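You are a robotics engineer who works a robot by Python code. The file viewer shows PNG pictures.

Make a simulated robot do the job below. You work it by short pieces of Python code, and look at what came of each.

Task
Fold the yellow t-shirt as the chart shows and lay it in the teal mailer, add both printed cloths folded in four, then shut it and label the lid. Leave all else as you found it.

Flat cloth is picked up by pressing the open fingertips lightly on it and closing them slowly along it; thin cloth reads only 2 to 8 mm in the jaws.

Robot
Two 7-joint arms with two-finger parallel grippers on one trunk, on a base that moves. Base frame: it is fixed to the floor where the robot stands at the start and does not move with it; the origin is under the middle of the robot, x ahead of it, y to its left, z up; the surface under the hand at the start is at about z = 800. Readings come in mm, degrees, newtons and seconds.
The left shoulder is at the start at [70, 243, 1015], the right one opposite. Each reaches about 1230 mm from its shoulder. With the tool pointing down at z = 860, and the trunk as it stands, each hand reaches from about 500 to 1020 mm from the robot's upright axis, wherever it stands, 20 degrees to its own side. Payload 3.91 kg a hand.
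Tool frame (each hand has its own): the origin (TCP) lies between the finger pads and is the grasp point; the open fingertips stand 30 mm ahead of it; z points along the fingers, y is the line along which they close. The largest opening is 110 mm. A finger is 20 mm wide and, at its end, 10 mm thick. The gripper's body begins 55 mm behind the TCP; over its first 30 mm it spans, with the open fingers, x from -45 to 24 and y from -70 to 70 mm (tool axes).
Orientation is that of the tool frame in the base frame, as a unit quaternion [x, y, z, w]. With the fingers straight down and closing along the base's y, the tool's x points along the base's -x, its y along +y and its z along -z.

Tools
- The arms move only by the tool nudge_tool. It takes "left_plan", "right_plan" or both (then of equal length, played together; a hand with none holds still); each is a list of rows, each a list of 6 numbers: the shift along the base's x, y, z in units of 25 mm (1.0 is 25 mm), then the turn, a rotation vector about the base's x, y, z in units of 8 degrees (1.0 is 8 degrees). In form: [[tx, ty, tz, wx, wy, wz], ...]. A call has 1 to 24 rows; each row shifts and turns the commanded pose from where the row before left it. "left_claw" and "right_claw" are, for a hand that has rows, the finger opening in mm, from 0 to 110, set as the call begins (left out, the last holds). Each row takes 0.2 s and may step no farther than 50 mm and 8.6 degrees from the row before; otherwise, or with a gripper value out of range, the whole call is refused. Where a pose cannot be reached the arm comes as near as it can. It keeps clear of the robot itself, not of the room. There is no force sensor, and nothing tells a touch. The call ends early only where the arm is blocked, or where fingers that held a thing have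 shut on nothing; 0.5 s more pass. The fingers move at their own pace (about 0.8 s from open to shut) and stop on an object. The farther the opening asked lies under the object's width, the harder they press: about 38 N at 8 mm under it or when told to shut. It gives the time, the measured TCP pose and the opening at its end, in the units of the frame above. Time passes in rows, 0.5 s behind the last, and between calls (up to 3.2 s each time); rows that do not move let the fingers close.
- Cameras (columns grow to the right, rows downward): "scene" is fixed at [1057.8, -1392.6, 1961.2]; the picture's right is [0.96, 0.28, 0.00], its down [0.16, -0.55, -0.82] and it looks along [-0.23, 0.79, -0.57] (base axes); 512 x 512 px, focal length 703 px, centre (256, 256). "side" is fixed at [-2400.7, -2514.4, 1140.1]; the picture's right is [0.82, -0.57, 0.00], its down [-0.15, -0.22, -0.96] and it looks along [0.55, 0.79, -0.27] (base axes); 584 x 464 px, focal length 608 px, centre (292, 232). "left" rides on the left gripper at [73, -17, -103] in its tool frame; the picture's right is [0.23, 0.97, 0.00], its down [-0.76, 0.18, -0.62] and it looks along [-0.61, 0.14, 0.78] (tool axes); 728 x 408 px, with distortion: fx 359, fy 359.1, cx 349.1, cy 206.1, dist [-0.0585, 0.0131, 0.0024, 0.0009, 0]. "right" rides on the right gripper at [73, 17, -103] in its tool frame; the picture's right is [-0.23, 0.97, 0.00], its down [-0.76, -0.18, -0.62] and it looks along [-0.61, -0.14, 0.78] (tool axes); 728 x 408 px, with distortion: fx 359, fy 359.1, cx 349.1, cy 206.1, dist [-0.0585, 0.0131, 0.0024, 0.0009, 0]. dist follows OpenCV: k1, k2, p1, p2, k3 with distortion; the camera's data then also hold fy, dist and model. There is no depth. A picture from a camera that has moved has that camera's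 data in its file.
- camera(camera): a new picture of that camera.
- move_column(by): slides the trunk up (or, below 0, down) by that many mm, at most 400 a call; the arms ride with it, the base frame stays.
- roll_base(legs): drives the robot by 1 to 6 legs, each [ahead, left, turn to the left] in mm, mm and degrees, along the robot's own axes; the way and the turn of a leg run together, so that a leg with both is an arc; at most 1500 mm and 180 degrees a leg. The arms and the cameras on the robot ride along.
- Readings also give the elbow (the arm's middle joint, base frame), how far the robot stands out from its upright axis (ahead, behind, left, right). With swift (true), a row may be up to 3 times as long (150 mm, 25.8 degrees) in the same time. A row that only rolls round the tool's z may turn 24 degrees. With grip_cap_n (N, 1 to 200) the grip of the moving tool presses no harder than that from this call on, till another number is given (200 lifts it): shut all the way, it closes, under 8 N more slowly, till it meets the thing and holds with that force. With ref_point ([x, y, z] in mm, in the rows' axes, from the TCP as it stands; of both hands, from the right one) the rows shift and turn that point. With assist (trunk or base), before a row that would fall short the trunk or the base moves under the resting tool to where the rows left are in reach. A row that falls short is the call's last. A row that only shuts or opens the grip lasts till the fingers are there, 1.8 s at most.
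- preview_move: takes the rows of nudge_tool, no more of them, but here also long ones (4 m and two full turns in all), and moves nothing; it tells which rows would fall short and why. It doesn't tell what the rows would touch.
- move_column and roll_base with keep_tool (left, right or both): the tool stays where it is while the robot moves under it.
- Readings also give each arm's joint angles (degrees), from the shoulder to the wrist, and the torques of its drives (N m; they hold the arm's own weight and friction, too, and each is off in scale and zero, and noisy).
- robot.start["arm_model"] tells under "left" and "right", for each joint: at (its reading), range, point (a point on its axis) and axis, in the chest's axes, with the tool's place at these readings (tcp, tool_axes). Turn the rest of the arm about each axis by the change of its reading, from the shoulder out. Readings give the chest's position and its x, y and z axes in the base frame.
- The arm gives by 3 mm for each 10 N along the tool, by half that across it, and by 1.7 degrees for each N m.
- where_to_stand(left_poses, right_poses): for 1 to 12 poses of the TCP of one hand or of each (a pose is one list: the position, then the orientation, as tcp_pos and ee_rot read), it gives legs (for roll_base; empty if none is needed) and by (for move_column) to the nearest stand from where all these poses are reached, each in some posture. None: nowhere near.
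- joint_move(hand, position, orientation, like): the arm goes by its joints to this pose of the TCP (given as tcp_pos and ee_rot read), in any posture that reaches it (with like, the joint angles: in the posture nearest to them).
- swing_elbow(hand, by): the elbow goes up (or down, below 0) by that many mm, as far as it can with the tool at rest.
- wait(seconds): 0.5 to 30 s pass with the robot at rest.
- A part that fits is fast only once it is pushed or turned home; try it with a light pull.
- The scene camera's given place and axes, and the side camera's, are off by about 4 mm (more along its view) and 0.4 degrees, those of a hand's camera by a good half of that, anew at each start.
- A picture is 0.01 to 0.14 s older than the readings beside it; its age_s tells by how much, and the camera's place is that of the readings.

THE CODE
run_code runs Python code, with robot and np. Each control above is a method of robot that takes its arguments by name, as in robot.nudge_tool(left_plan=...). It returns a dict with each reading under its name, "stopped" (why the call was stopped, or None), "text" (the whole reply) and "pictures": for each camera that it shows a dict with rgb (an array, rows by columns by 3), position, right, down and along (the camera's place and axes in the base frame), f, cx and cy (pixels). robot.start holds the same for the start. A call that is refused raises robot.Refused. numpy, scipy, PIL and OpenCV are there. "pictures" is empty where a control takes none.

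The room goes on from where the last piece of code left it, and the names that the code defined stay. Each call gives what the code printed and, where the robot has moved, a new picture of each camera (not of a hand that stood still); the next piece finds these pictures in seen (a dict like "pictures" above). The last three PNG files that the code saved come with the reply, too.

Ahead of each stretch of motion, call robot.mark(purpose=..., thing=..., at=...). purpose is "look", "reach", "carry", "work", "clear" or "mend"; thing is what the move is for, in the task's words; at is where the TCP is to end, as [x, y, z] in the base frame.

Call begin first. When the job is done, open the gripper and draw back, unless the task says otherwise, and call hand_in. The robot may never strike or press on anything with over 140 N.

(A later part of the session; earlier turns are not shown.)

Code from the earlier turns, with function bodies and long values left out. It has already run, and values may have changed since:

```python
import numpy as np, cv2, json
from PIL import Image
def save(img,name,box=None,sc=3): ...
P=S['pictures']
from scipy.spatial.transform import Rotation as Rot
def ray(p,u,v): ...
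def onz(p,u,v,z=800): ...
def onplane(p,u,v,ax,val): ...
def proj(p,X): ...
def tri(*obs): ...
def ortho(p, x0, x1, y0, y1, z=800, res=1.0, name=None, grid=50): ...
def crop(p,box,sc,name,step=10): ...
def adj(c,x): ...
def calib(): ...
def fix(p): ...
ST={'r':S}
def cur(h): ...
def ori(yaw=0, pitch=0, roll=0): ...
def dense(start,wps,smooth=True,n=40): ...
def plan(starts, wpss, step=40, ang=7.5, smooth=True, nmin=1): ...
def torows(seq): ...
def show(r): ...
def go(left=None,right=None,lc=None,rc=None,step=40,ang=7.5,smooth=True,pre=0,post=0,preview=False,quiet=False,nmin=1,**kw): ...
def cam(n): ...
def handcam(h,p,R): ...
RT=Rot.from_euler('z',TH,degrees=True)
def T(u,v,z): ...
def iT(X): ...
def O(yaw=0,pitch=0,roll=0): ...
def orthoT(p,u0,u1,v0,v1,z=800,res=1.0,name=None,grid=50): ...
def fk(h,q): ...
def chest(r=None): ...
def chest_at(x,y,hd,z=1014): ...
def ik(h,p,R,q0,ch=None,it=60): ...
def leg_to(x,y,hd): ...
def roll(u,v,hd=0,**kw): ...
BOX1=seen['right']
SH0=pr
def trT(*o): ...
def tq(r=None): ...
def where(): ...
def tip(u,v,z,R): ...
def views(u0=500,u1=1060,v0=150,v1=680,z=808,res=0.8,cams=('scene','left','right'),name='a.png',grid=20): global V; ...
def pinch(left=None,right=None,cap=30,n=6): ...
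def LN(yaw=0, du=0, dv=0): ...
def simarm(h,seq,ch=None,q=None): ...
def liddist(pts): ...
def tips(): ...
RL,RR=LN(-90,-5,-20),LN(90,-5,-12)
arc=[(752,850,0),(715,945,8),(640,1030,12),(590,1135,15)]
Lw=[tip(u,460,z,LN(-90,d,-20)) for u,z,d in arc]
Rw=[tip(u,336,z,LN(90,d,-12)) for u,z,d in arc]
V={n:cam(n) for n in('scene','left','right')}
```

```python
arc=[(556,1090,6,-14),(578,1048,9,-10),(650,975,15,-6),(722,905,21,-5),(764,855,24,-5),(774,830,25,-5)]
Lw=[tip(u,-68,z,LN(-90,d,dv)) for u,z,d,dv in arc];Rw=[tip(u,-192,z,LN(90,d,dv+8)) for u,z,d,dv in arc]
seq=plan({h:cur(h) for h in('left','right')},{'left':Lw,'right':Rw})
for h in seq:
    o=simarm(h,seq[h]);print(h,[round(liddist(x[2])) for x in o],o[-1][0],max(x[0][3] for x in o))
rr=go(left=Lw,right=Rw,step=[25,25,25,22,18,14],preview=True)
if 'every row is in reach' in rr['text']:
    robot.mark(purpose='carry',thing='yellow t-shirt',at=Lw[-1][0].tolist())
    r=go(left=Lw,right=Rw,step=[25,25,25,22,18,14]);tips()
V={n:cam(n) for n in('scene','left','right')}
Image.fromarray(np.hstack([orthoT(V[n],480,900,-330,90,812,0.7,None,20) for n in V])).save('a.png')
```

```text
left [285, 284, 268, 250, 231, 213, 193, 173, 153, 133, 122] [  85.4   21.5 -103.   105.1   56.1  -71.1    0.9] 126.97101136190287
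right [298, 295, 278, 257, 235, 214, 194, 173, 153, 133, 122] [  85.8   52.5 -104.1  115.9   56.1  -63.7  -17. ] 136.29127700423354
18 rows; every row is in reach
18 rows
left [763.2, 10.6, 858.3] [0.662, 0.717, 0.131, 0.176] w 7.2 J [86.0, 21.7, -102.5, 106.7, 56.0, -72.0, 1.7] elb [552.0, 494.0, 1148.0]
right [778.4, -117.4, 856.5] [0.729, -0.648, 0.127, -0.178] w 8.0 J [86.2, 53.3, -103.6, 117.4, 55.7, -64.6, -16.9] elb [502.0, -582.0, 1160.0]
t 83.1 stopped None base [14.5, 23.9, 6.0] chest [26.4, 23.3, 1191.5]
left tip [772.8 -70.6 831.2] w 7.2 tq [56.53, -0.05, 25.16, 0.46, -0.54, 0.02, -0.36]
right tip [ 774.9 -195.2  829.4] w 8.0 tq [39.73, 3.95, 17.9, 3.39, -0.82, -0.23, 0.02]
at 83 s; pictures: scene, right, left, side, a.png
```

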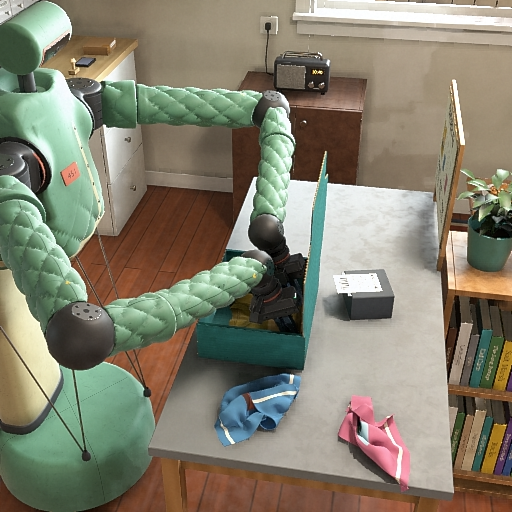

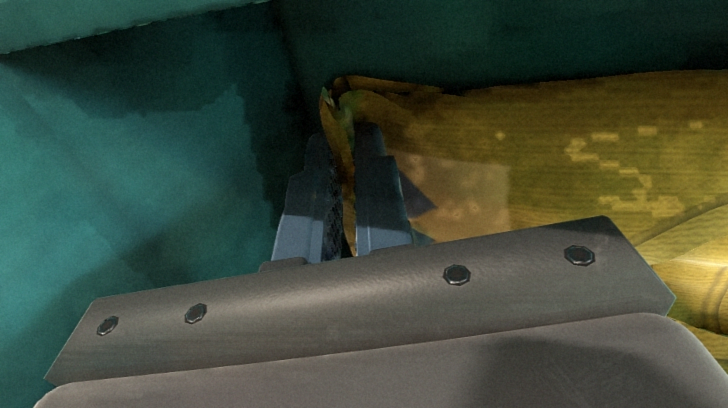

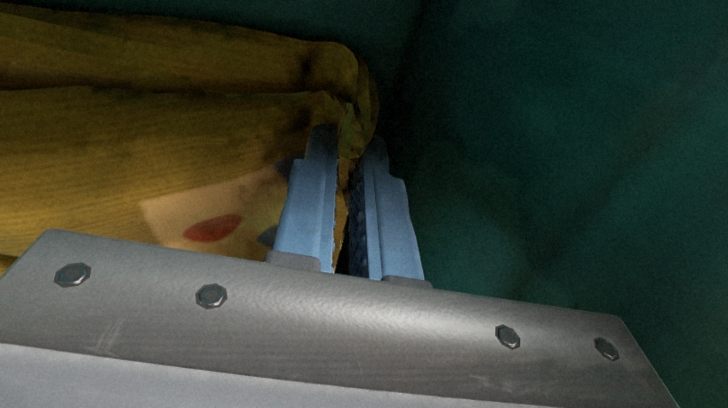

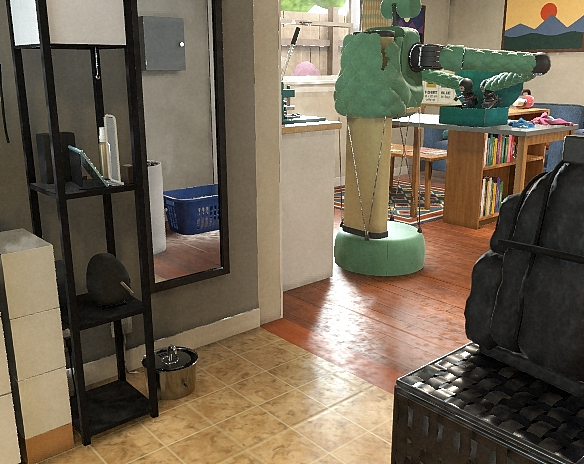

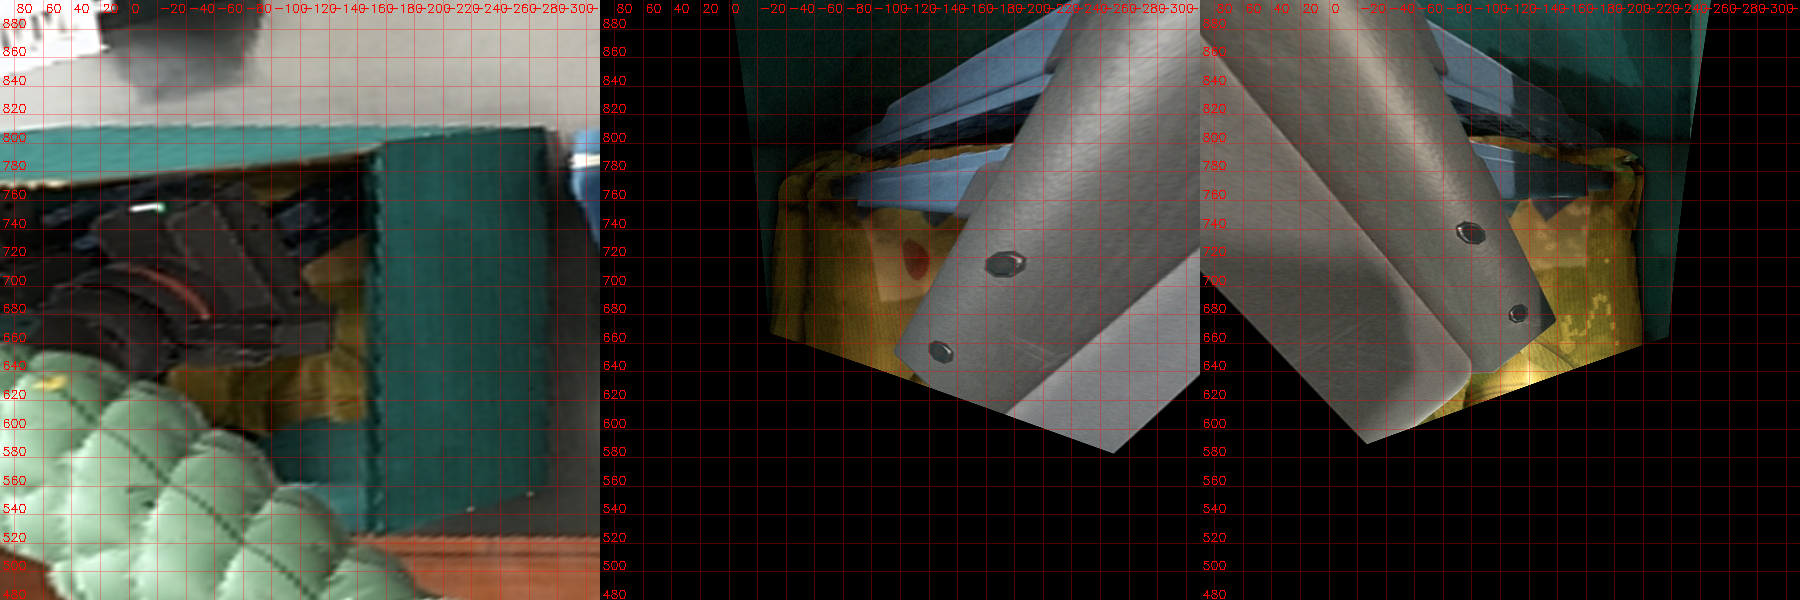

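```python
RL,RR=LN(-90,25,-5),LN(90,25,3)
robot.mark(purpose='clear',thing='yellow t-shirt',at=tip(715,-68,950,RL)[0].tolist())
r=go(left=[tip(760,-70,829,RL)],right=[tip(760,-195,828,RR)],lc=36,rc=36,nmin=3,quiet=True)
r=go(left=[tip(738,-70,885,RL),tip(690,-50,970,LN(-80,15,-4))],right=[tip(738,-195,885,RR),tip(690,-215,970,LN(80,15,2))],step=[22,35],quiet=True)
tips()
V={n:cam(n) for n in('scene','left','right')}
Image.fromarray(np.hstack([orthoT(V[n],520,860,-300,60,825,0.6,None,20) for n in V])).save('a.png')
crop(V['scene'],(205,360,315,455),11,'b.png',10)
crop(V['scene'],(330,385,425,495),10,'c.png',10)
```

```text
left tip [688.7 -49.9 970.7] w 36.2 tq [55.49, -0.63, 25.98, -1.08, -0.35, -0.08, -0.25]
right tip [ 689.2 -214.6  970.7] w 35.8 tq [35.02, -1.14, 17.06, 1.02, -0.4, -0.02, -0.02]
b.png box (205, 360, 315, 455) scale 11
c.png box (330, 385, 425, 495) scale 10
at 87 s; pictures: scene, right, left, side, a.png, b.png, c.png
```

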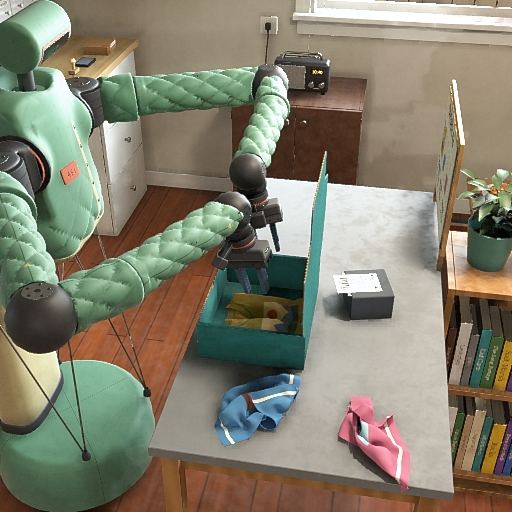

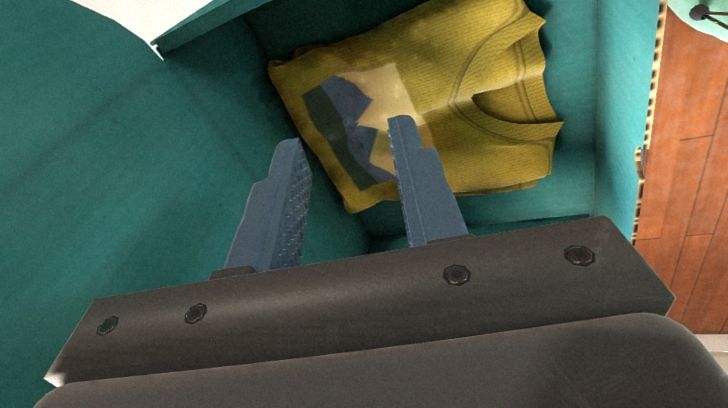

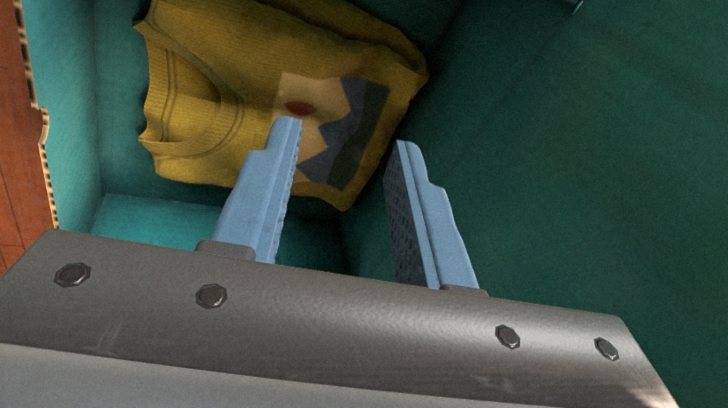

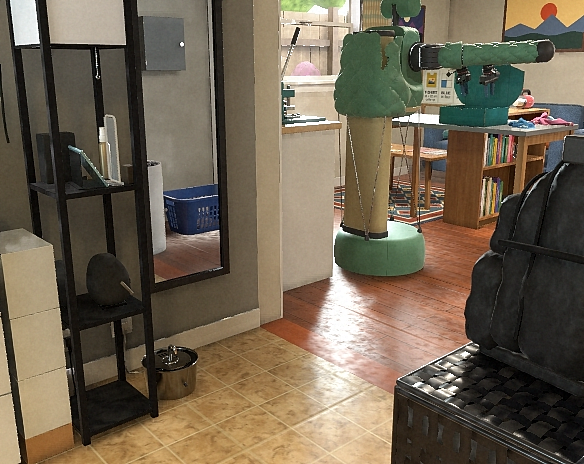

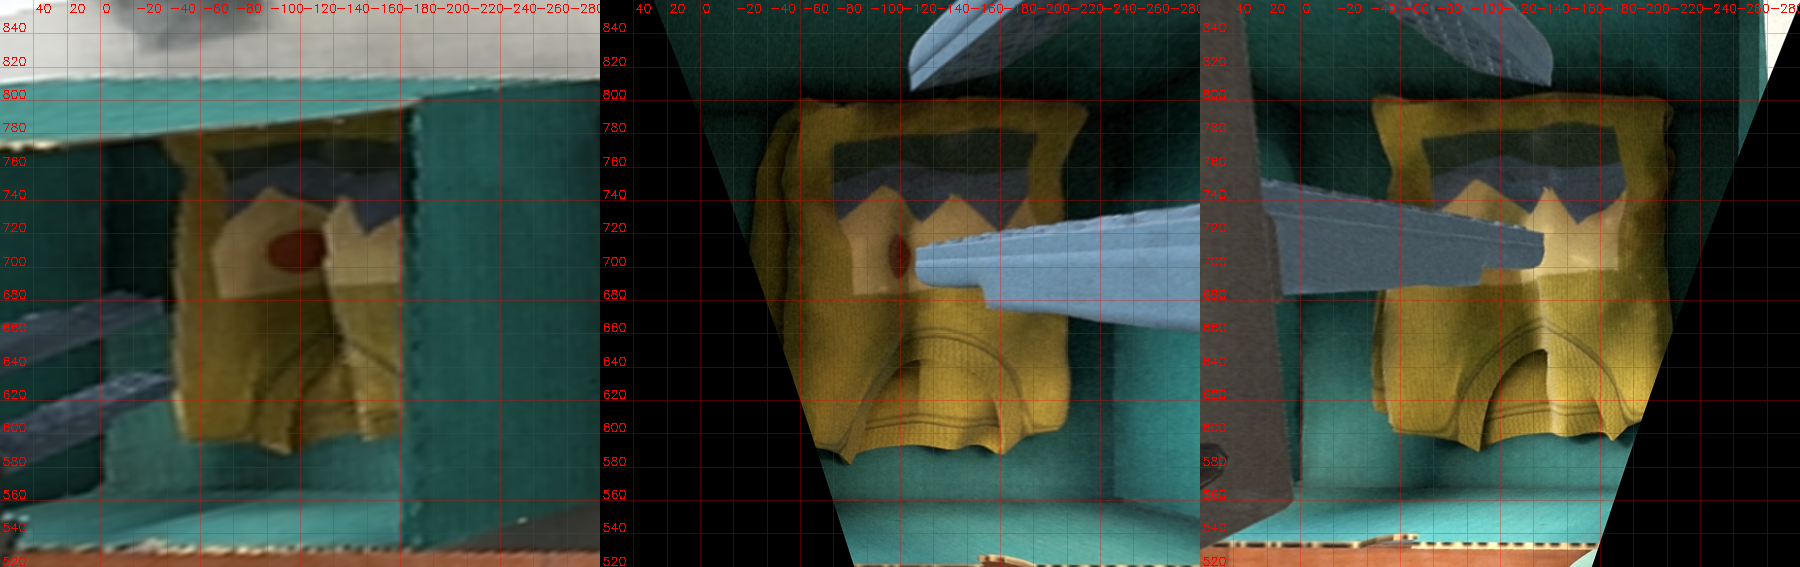

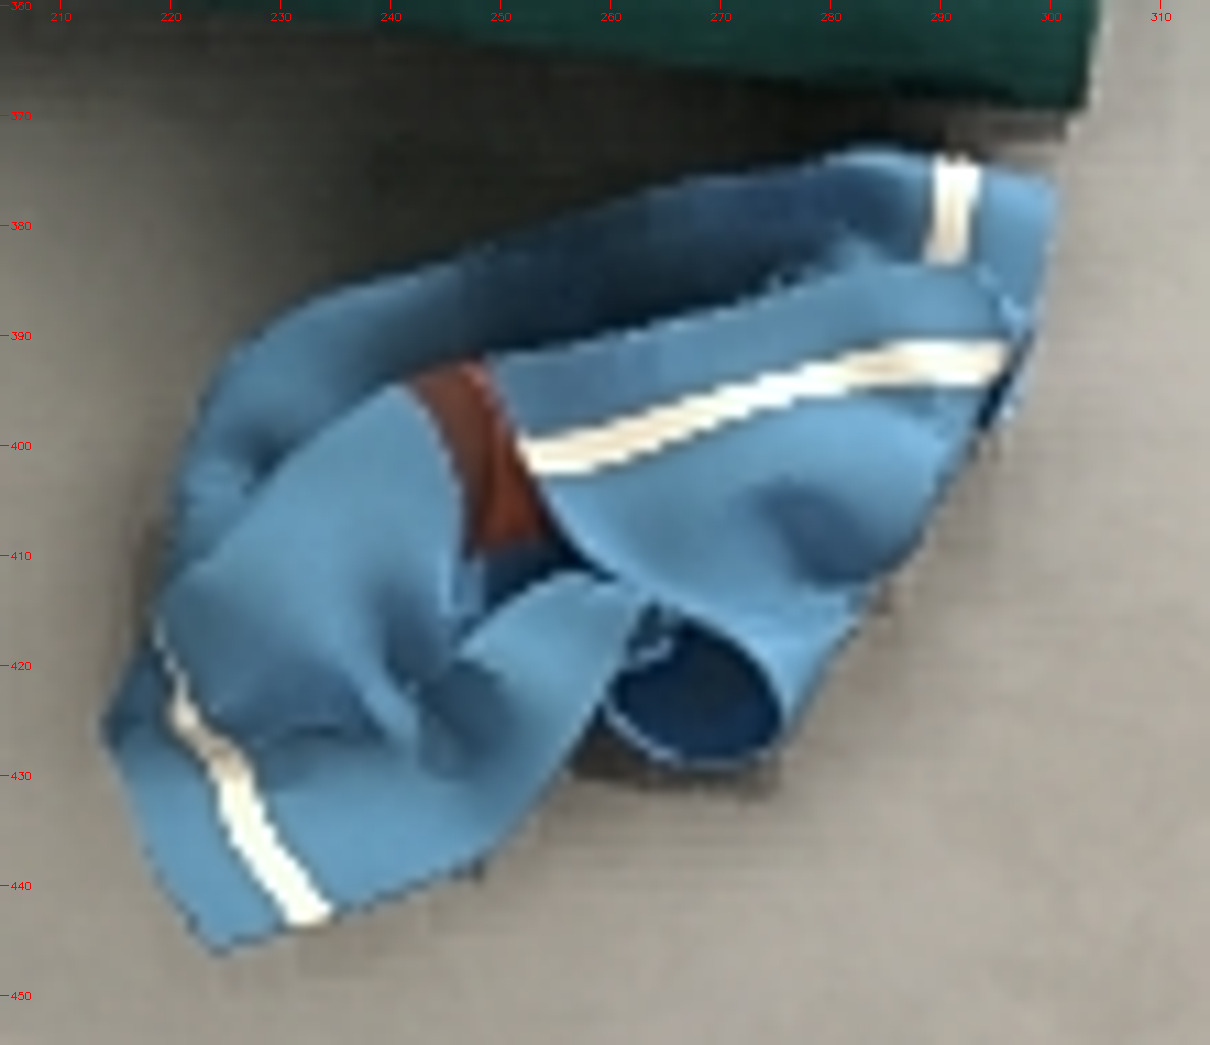

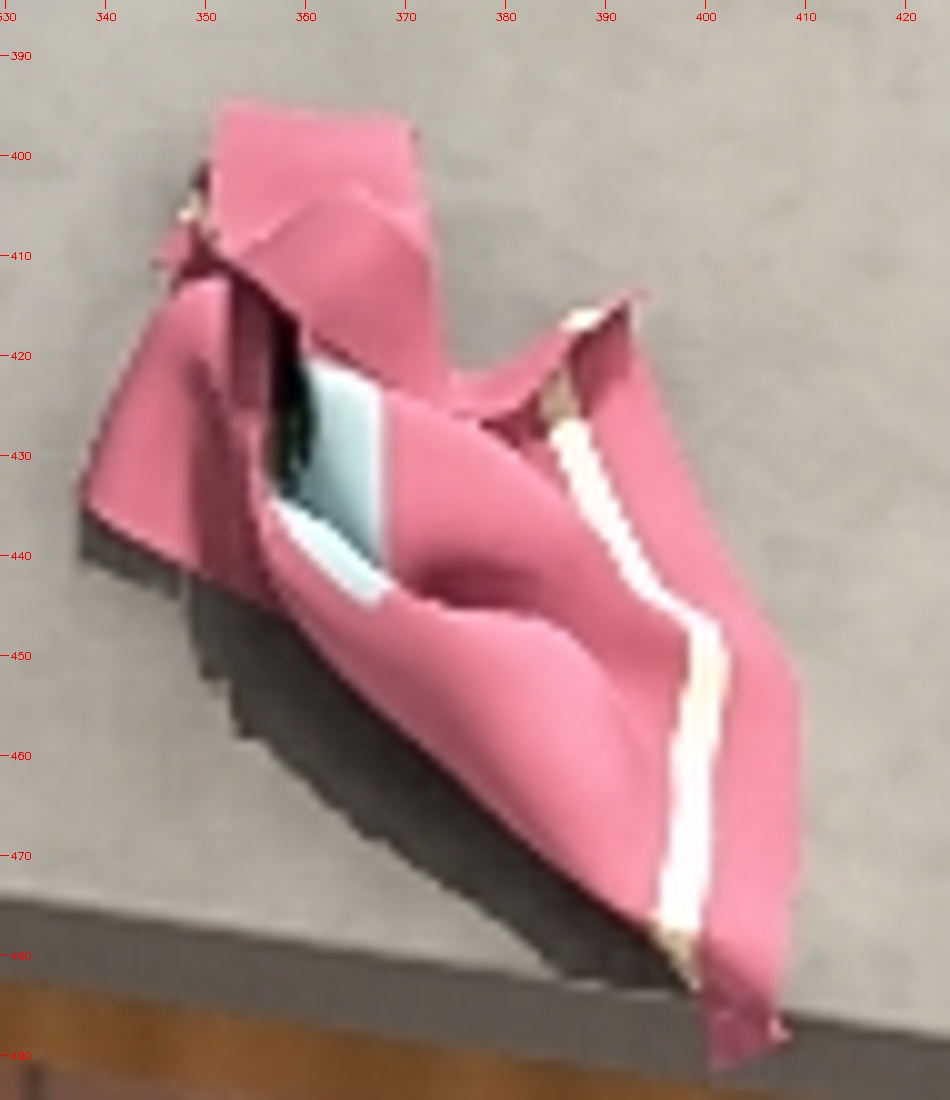

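```python
SHIRT_V=V
robot.mark(purpose='reach',thing='blue cloth',at=T(675,-508,831).tolist())
Rw=[(T(655,-370,1000),LN(35,5,0)),(T(662,-500,900),LN(0))]
Lw=[(T(650,150,1050),LN(-85,8,-25)),(T(620,330,1080),LN(-90,0,-50))]
r=go(left=Lw,right=Rw,step=42,rc=38,lc=50);tips()
V={n:cam(n) for n in('scene','right')}
Image.fromarray(np.hstack([orthoT(V[n],600,850,-580,-280,802,0.4,None,20) for n in V])).save('a.png')
```

```text
11 rows
left [583.8, 392.0, 1079.3] [0.607, 0.673, -0.281, 0.315] w 50.2 J [77.3, 78.7, -74.5, 122.5, 128.7, -61.0, -56.2] elb [142.0, 809.0, 1173.0]
right [710.0, -429.0, 900.0] [-0.052, 0.999, -0.001, -0.002] w 38.8 J [89.2, 79.1, -100.2, 112.4, 85.4, -79.8, 33.9] elb [303.0, -715.0, 1185.0]
t 90.0 stopped None base [14.5, 23.9, 6.0] chest [22.2, 25.2, 1193.2]
left tip [ 621.1  306.9 1060. ] w 50.2 tq [30.67, 5.8, 24.74, -0.42, 0.54, 0.37, -0.29]
right tip [ 662.  -499.8  870. ] w 38.8 tq [26.51, 2.15, 18.07, 2.95, -0.26, -0.22, 0.06]
at 90 s; pictures: scene, right, left, side, a.png
```

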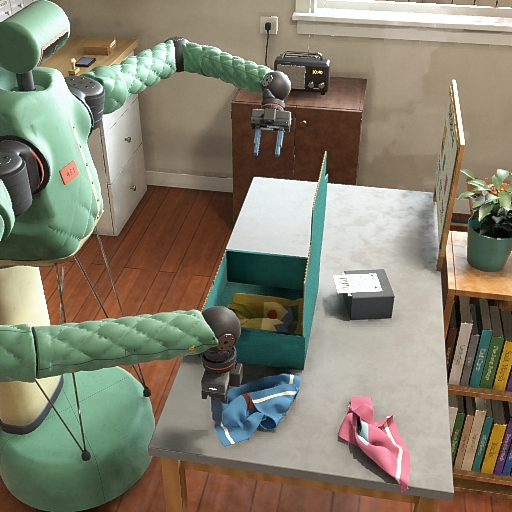

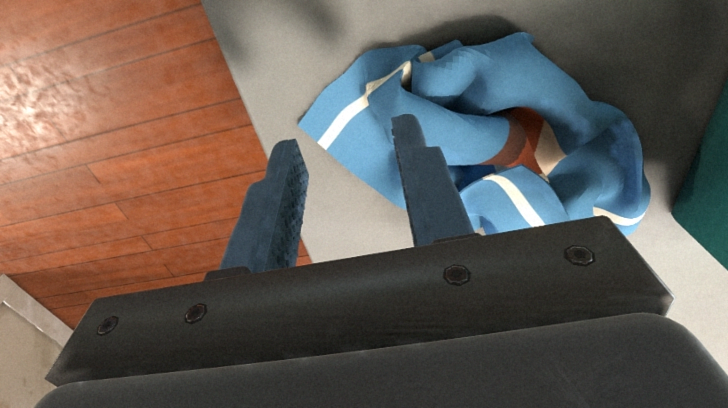

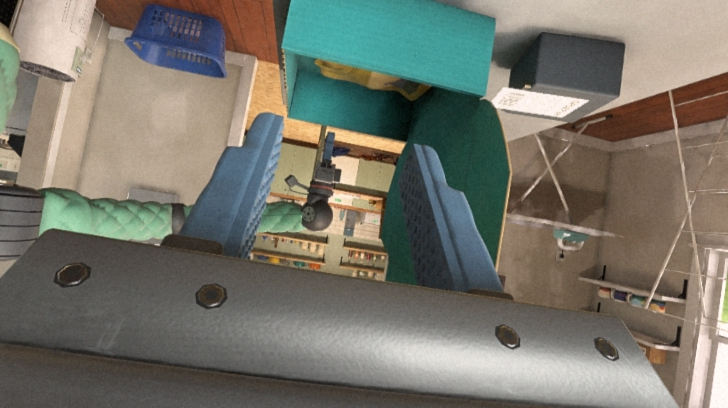

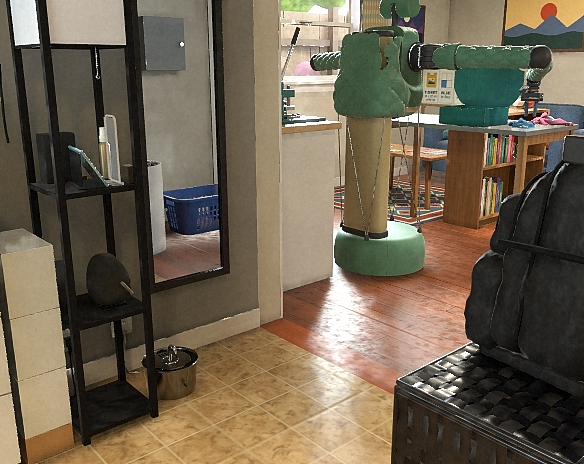

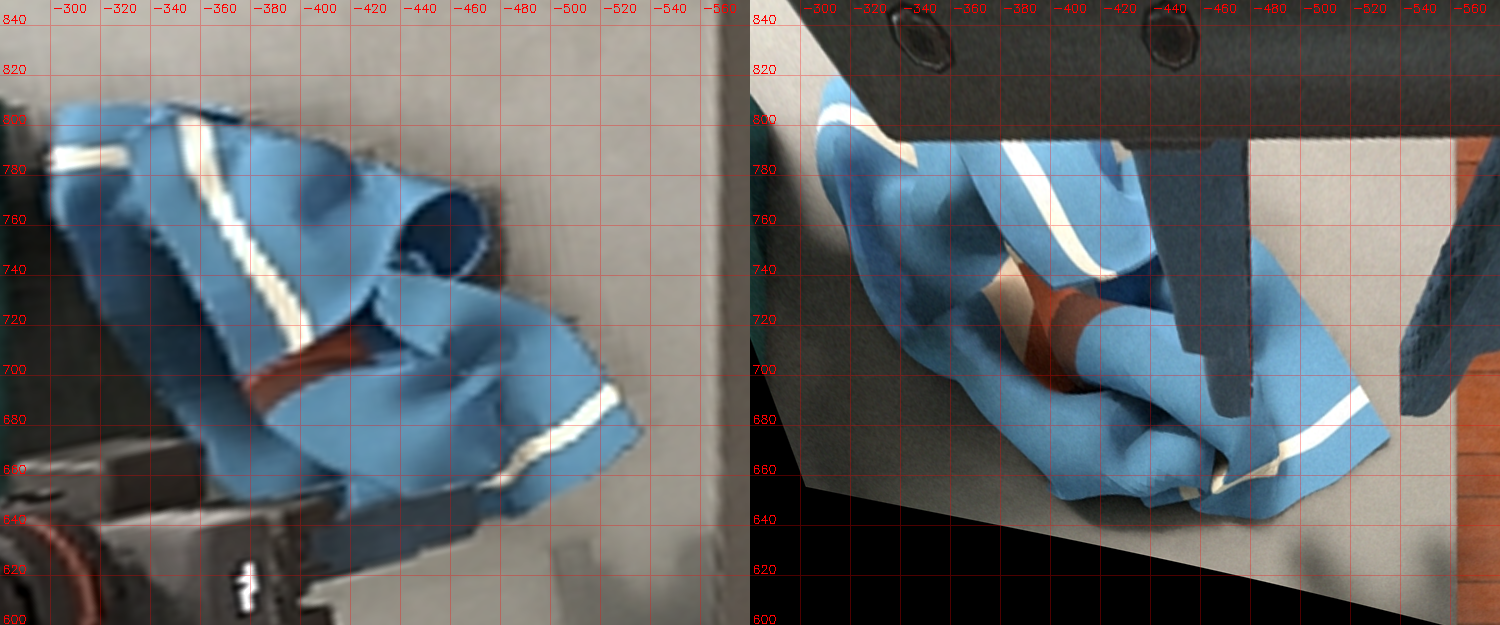

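```python
RR=LN(-15)
r=go(right=[tip(681,-514,812,RR),tip(681,-514,799.5,RR)],step=[22,6],rc=34,quiet=True);tips()
robot.mark(purpose='carry',thing='blue cloth',at=T(600,-250,1320).tolist())
pinch(right=1);tips()
```

```text
left tip [ 620.4  307.2 1060.5] w 50.2 tq [29.66, 5.39, 23.91, -1.79, 0.44, 0.43, -0.26]
right tip [ 680.8 -513.6  802. ] w 33.8 tq [25.86, 4.46, 16.41, 2.45, -0.22, -0.05, 0.04]
pinch None 50.2 2.2
left tip [ 620.5  307.2 1060.4] w 50.2 tq [29.8, 5.33, 24.86, -0.43, 0.55, 0.44, -0.23]
right tip [ 681.8 -513.3  802. ] w 2.2 tq [25.75, 4.41, 15.38, 2.46, -0.34, -0.02, 0.08]
at 93 s; pictures: scene, right, side
```

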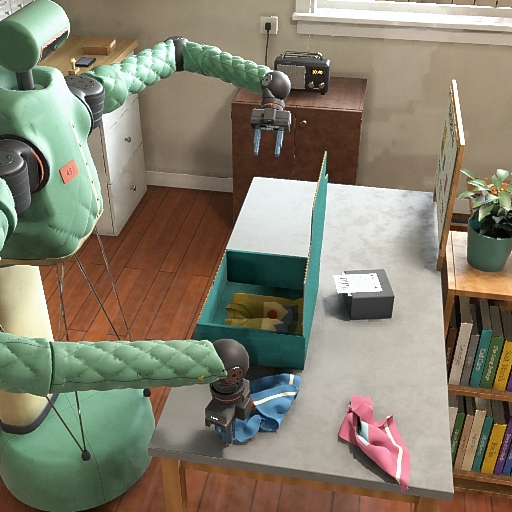

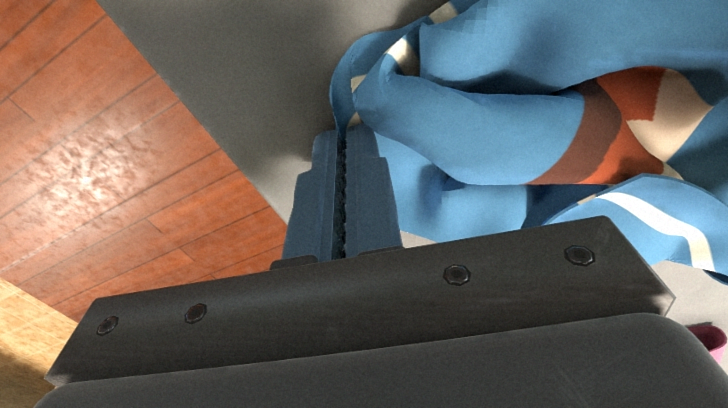

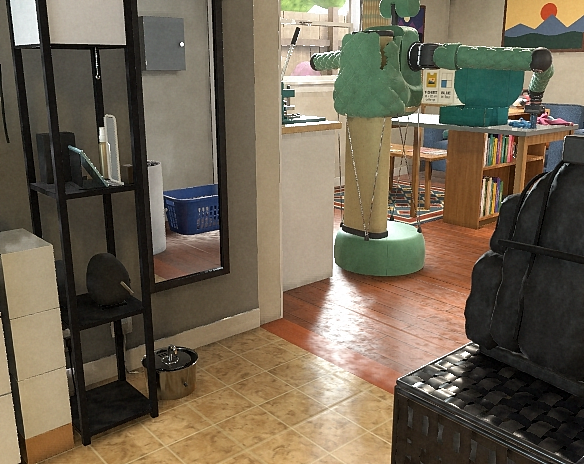

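```python
r=go(right=[(T(675,-505,900),RR),(T(650,-460,1180),LN(10)),(T(625,-330,1315),LN(45)),(T(620,-20,1320),LN(90))],step=[22,36,40,40],grip_cap_n=200);tips()
V={n:cam(n) for n in('scene','left','side')}
crop(V['scene'],(200,60,330,270),5,'a.png',10)
crop(V['side'],(410,0,490,110),9,'b.png',10)
```

```text
24 rows
left [583.3, 393.8, 1079.4] [0.606, 0.673, -0.283, 0.315] w 50.2 J [77.4, 78.8, -74.5, 122.8, 128.7, -60.9, -55.9] elb [141.0, 809.0, 1174.0]
right [618.8, 44.9, 1316.9] [0.742, -0.67, 0.0, -0.001] w 2.2 J [114.7, 35.2, -82.1, 112.5, 117.2, -101.5, -8.1] elb [556.0, -444.0, 1393.0]
t 99.4 stopped None base [14.5, 23.9, 6.0] chest [23.6, 28.9, 1194.1]
left tip [ 620.8  308.7 1060.2] w 50.2 tq [30.66, 5.45, 24.69, -0.52, 0.42, 0.46, -0.25]
right tip [ 620.2  -18.9 1286.9] w 2.2 tq [42.5, -1.91, 16.47, -4.9, -0.15, -0.12, 0.01]
a.png box (200, 60, 330, 270) scale 5
b.png box (410, 0, 490, 110) scale 9
at 99 s; pictures: scene, right, side, a.png, b.png
```

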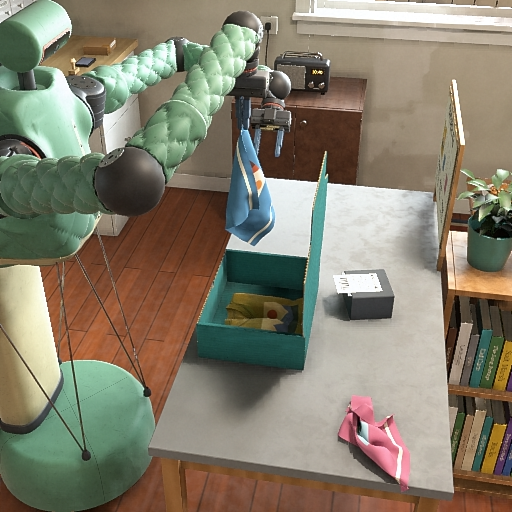

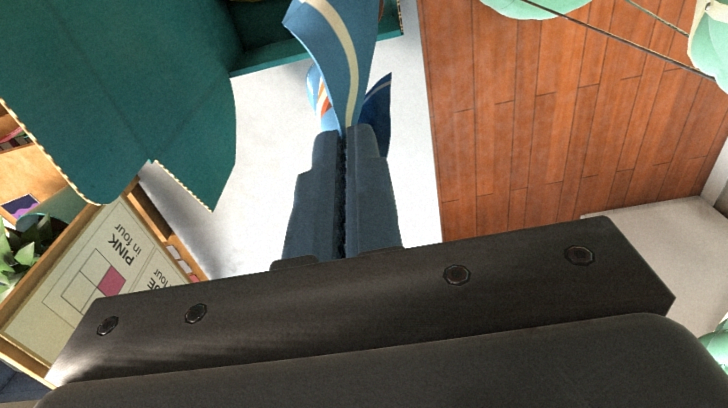

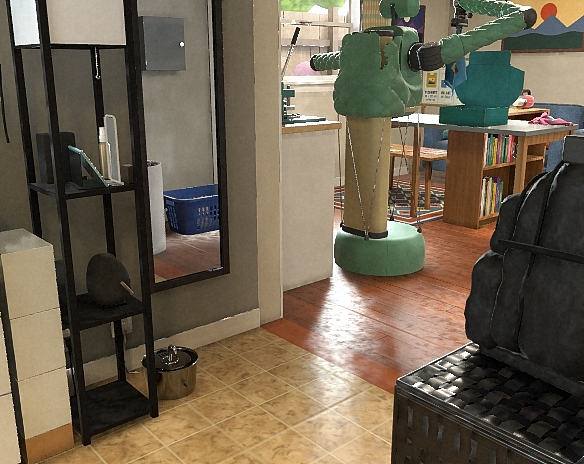

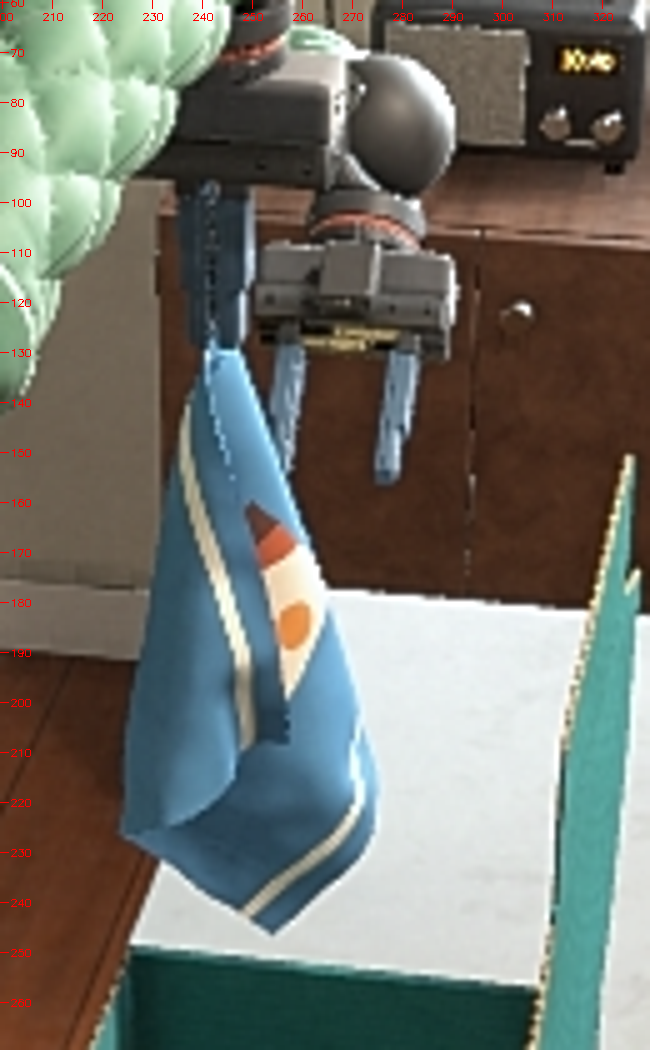

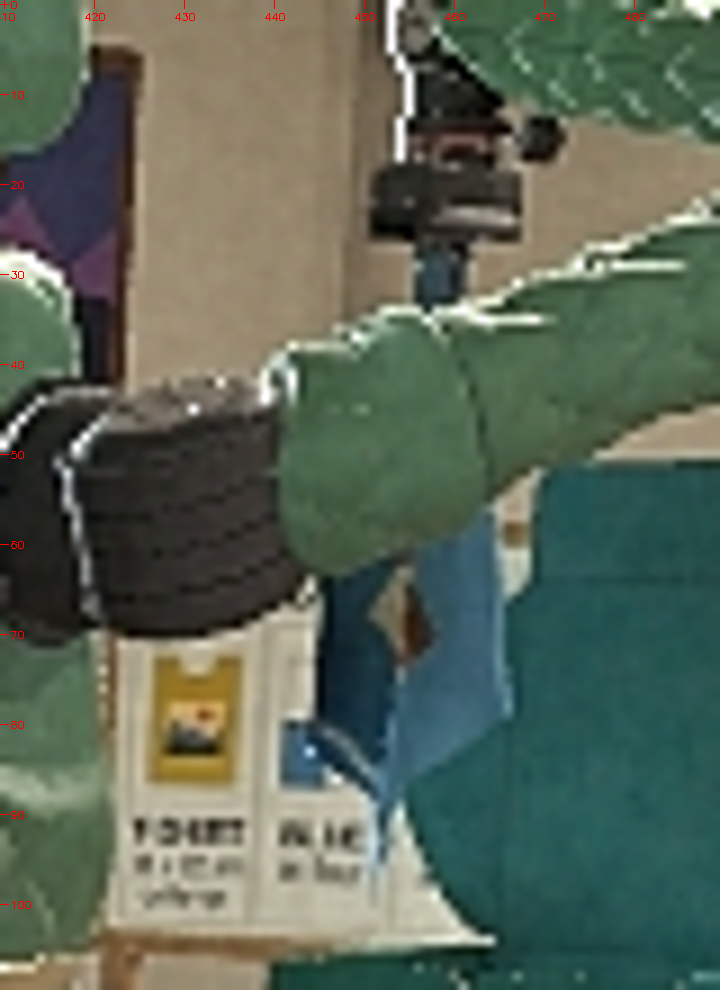

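```python
robot.mark(purpose='carry',thing='blue cloth',at=T(620,230,1317).tolist())
roll(15,280,0);tips()
V={n:cam(n) for n in('scene','left','right','side')}
crop(V['left'],(180,0,520,300),3.5,'a.png',20)
crop(V['right'],(240,0,460,200),5,'b.png',20)
crop(V['scene'],(220,60,320,230),6,'c.png',10)
```

```text
left [556.5, 637.8, 1079.2] [0.606, 0.673, -0.283, 0.315] w 50.2 J [77.4, 78.7, -74.5, 122.8, 128.6, -60.8, -55.8] elb [115.0, 1054.0, 1174.0]
right [591.5, 289.1, 1316.9] [0.741, -0.671, 0.0, -0.001] w 2.2 J [114.7, 35.2, -82.1, 112.5, 117.2, -101.5, -8.1] elb [527.0, -200.0, 1393.0]
t 102.2 stopped None base [-14.2, 274.6, 6.2] chest [-4.0, 274.4, 1194.1]
left tip [ 619.2  554.2 1060. ] w 50.2 tq [30.46, 5.2, 24.87, -0.76, 0.44, 0.44, -0.23]
right tip [ 618.1  226.8 1286.9] w 2.2 tq [41.21, -1.78, 16.72, -4.84, -0.16, -0.1, 0.0]
a.png box (180, 0, 520, 300) scale 3.5
b.png box (240, 0, 460, 200) scale 5
c.png box (220, 60, 320, 230) scale 6
at 102 s; pictures: scene, right, left, side, a.png, b.png, c.png
```

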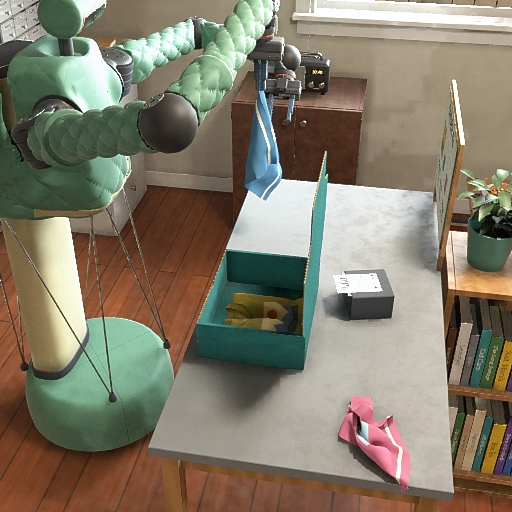

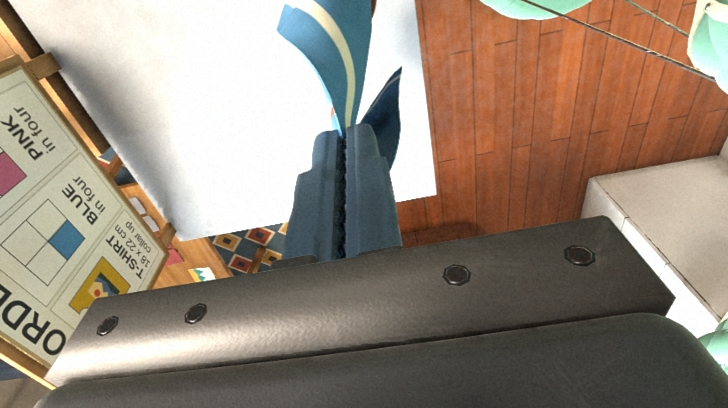

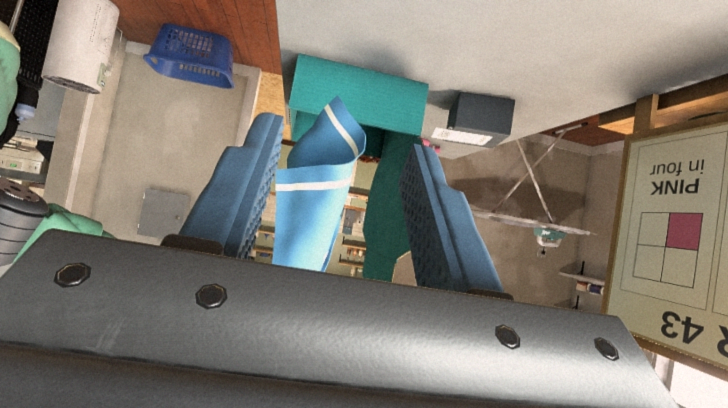

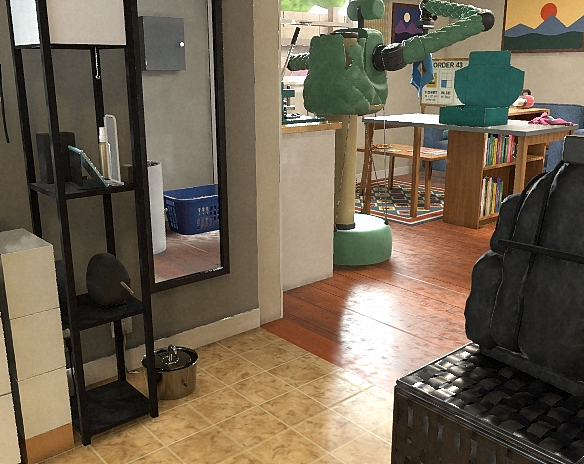

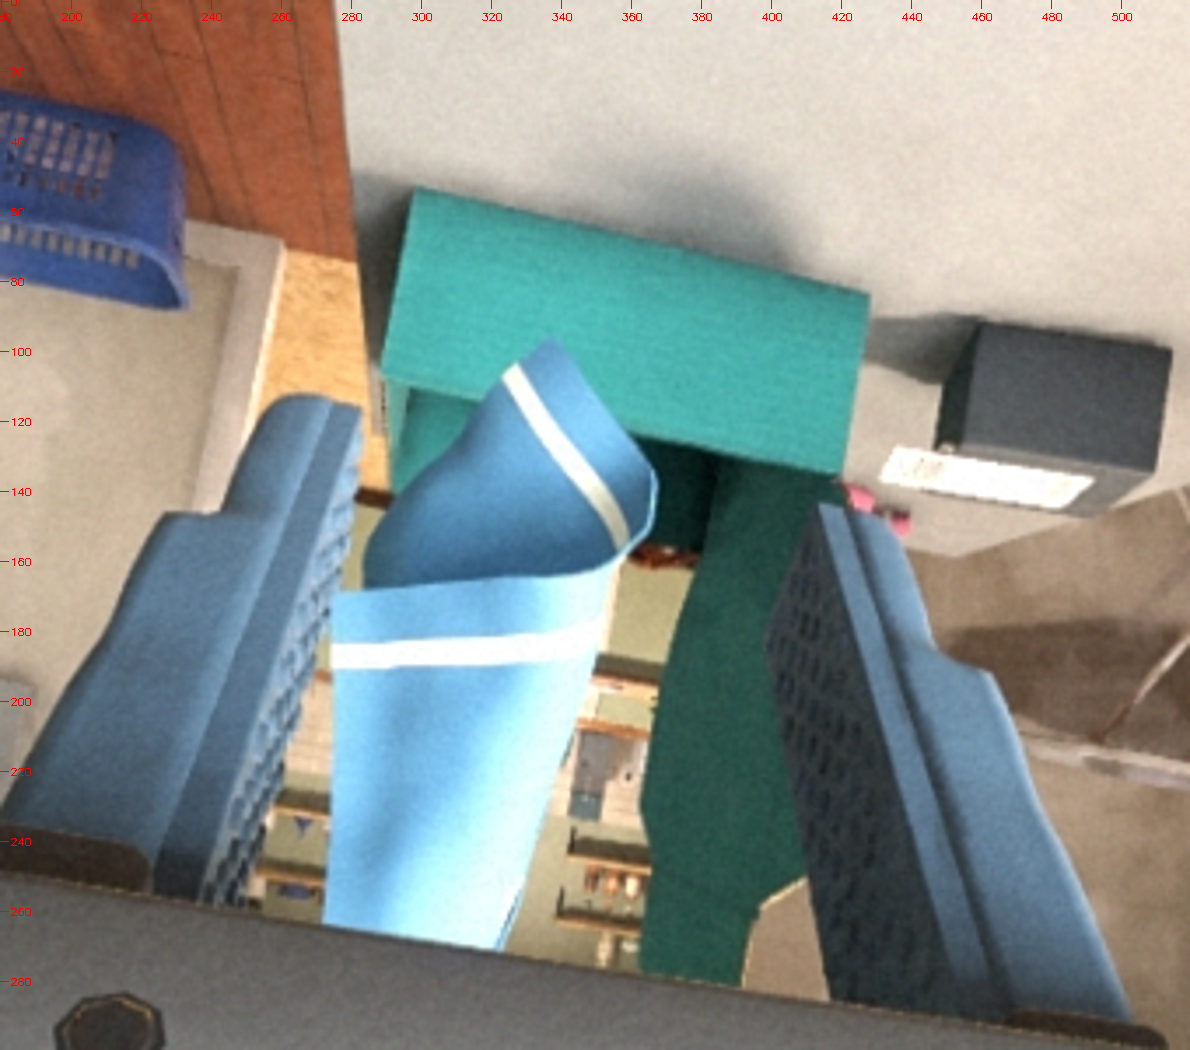

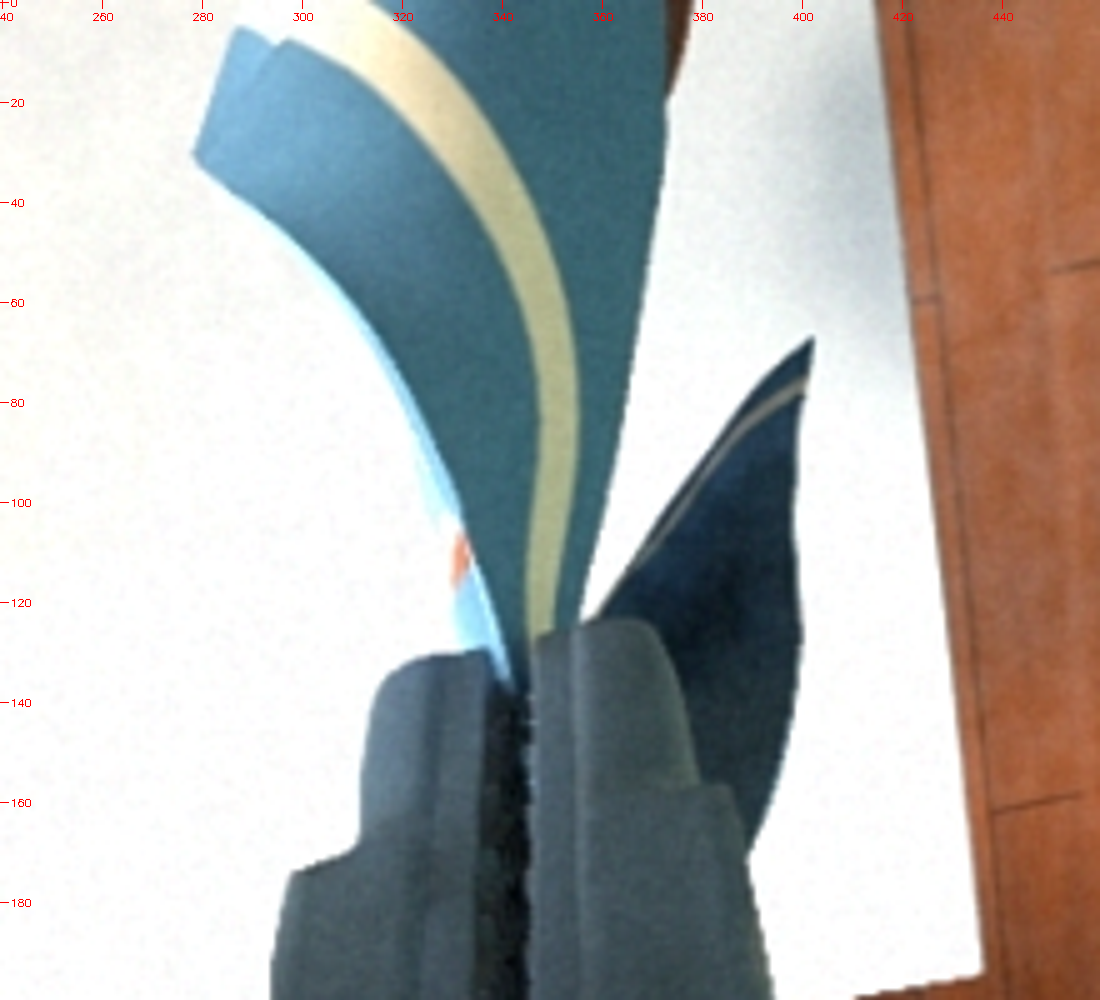

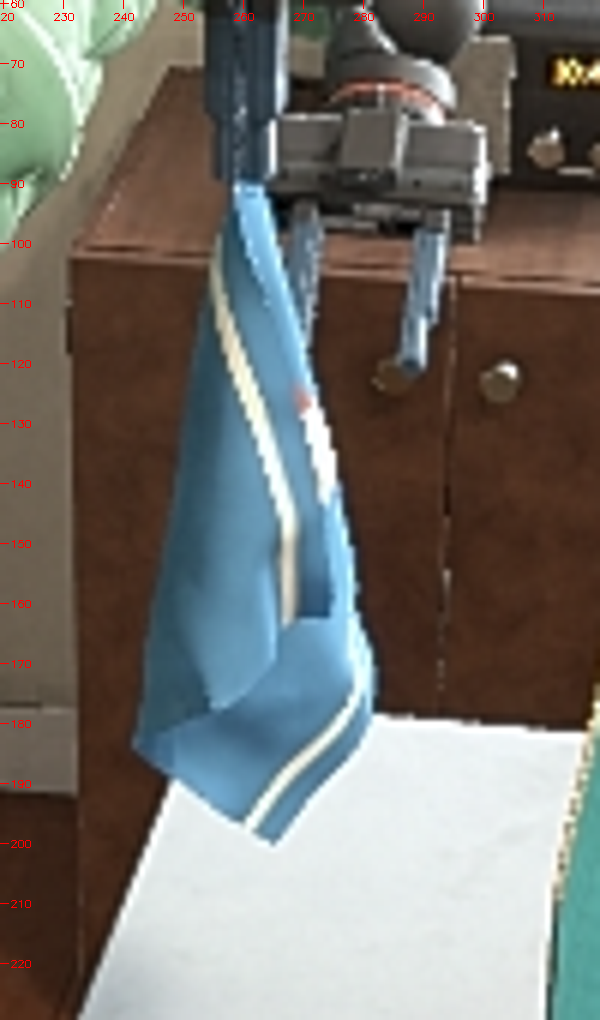

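```python
print('corner',trT((V['left'],273.5,169),(V['right'],402.3,67)))
print('stripe end',trT((V['left'],274,187),(V['right'],400.5,76.5)))
print('bottom',trT((V['left'],336.5,96.5),(V['scene'],265,200.3)))
print('other corner',trT((V['right'],278,30),(V['scene'],274.3,162.3)))
def curve_tri(pa,ptsa,pb,polyb):
    # for each pixel in a, best match along a polyline in b
    polyb=np.array(polyb,float);d=np.vstack([np.linspace(polyb[i],polyb[i+1],25) for i in range(len(polyb)-1)])
    for a in ptsa:
        best=min((tri((pa,*a),(pb,*b)) for b in d),key=lambda t:t[1][0]);print(a,iT(best[0]),best[1])
curve_tri(V['left'],[(290,167.5),(305,166),(320,165),(340,163.5)],V['right'],[(402.3,67),(392,77),(380,93),(368,109),(358,123)])
curve_tri(V['left'],[(274,200),(273,230),(272,260)],V['right'],[(402.3,67),(399.5,85),(398.5,105),(400,127),(397,150),(389,170)])
```

```text
corner (array([ 571.1,  277.3, 1047.1]), [3.8, 3.8])
stripe end (array([ 575.6,  279.2, 1067.8]), [3.8, 3.8])
bottom (array([626.7, 251.8, 938.5]), [1.0, 1.0])
other corner (array([ 667.8,  203.9, 1091.2]), [8.4, 8.4])
(290, 167.5) [ 586.1  285.8 1043. ] [0.0, 0.0]
(305, 166) [ 602.6  302.2 1040. ] [0.1, 0.1]
(320, 165) [ 617.9  317.1 1037.7] [0.1, 0.1]
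(340, 163.5) [ 635.4  333.8 1034.2] [2.0, 2.0]
(274, 200) [ 575.5  265.2 1082.5] [1.9, 1.9]
(273, 230) [ 579.1  253.  1118.9] [0.8, 0.8]
(272, 260) [ 583.1  241.7 1157.2] [0.0, 0.0]
at 102 s; pictures: none, as the robot has not moved
```

```python
def frameT(zd,yd):
    z=np.array(zd,float);z/=np.linalg.norm(z);y=np.array(yd,float);y-=z*(y@z);y/=np.linalg.norm(y)
    return RT*Rot.from_matrix(np.stack([np.cross(y,z),y,z],1))
RL=frameT((0.62,-0.78,-0.25),(0.78,0.62,0))
print(np.round(iT(RL.as_matrix().T),2).tolist())
Lw=[tip(612,360,1040,RL)];Rw=[tip(600,260,1250,LN(-10))]
rr=go(left=Lw,right=Rw,preview=True)
robot.mark(purpose='reach',thing='blue cloth',at=Lw[0][0].tolist())
if 'every row is in reach' in rr['text']:
    r=go(left=Lw,right=Rw,lc=46,ang=7.5);tips()
V={n:cam(n) for n in('scene','left','right','side')}
crop(V['left'],(180,0,520,300),3.5,'a.png',20)
crop(V['right'],(240,0,460,200),5,'b.png',20)
crop(V['scene'],(220,70,320,230),6,'c.png',10)
```

```text
[[-0.15, 0.19, -0.97], [0.78, 0.62, -0.0], [0.6, -0.76, -0.24]]
14 rows; every row is in reach
14 rows
left [551.8, 441.1, 1047.0] [0.307, 0.726, -0.24, 0.566] w 46.2 J [53.2, 65.7, -64.9, 143.3, 27.2, -29.4, 48.1] elb [193.0, 1017.0, 1056.0]
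right [570.2, 318.3, 1280.5] [0.035, 0.999, -0.003, -0.001] w 2.2 J [126.2, 32.4, -98.1, 115.2, 122.1, -88.3, 90.1] elb [494.0, -181.0, 1472.0]
t 109.5 stopped None base [-14.2, 274.4, 6.2] chest [-4.1, 273.1, 1194.0]
left tip [ 612.2  359.2 1039.7] w 46.2 tq [30.0, 12.0, 19.46, 3.0, -0.39, 0.63, -0.28]
right tip [ 599.8  257.8 1250.5] w 2.2 tq [39.98, -1.65, 16.14, -6.26, -0.12, -0.18, 0.09]
a.png box (180, 0, 520, 300) scale 3.5
b.png box (240, 0, 460, 200) scale 5
c.png box (220, 70, 320, 230) scale 6
at 110 s; pictures: scene, right, left, side, a.png, b.png, c.png
```

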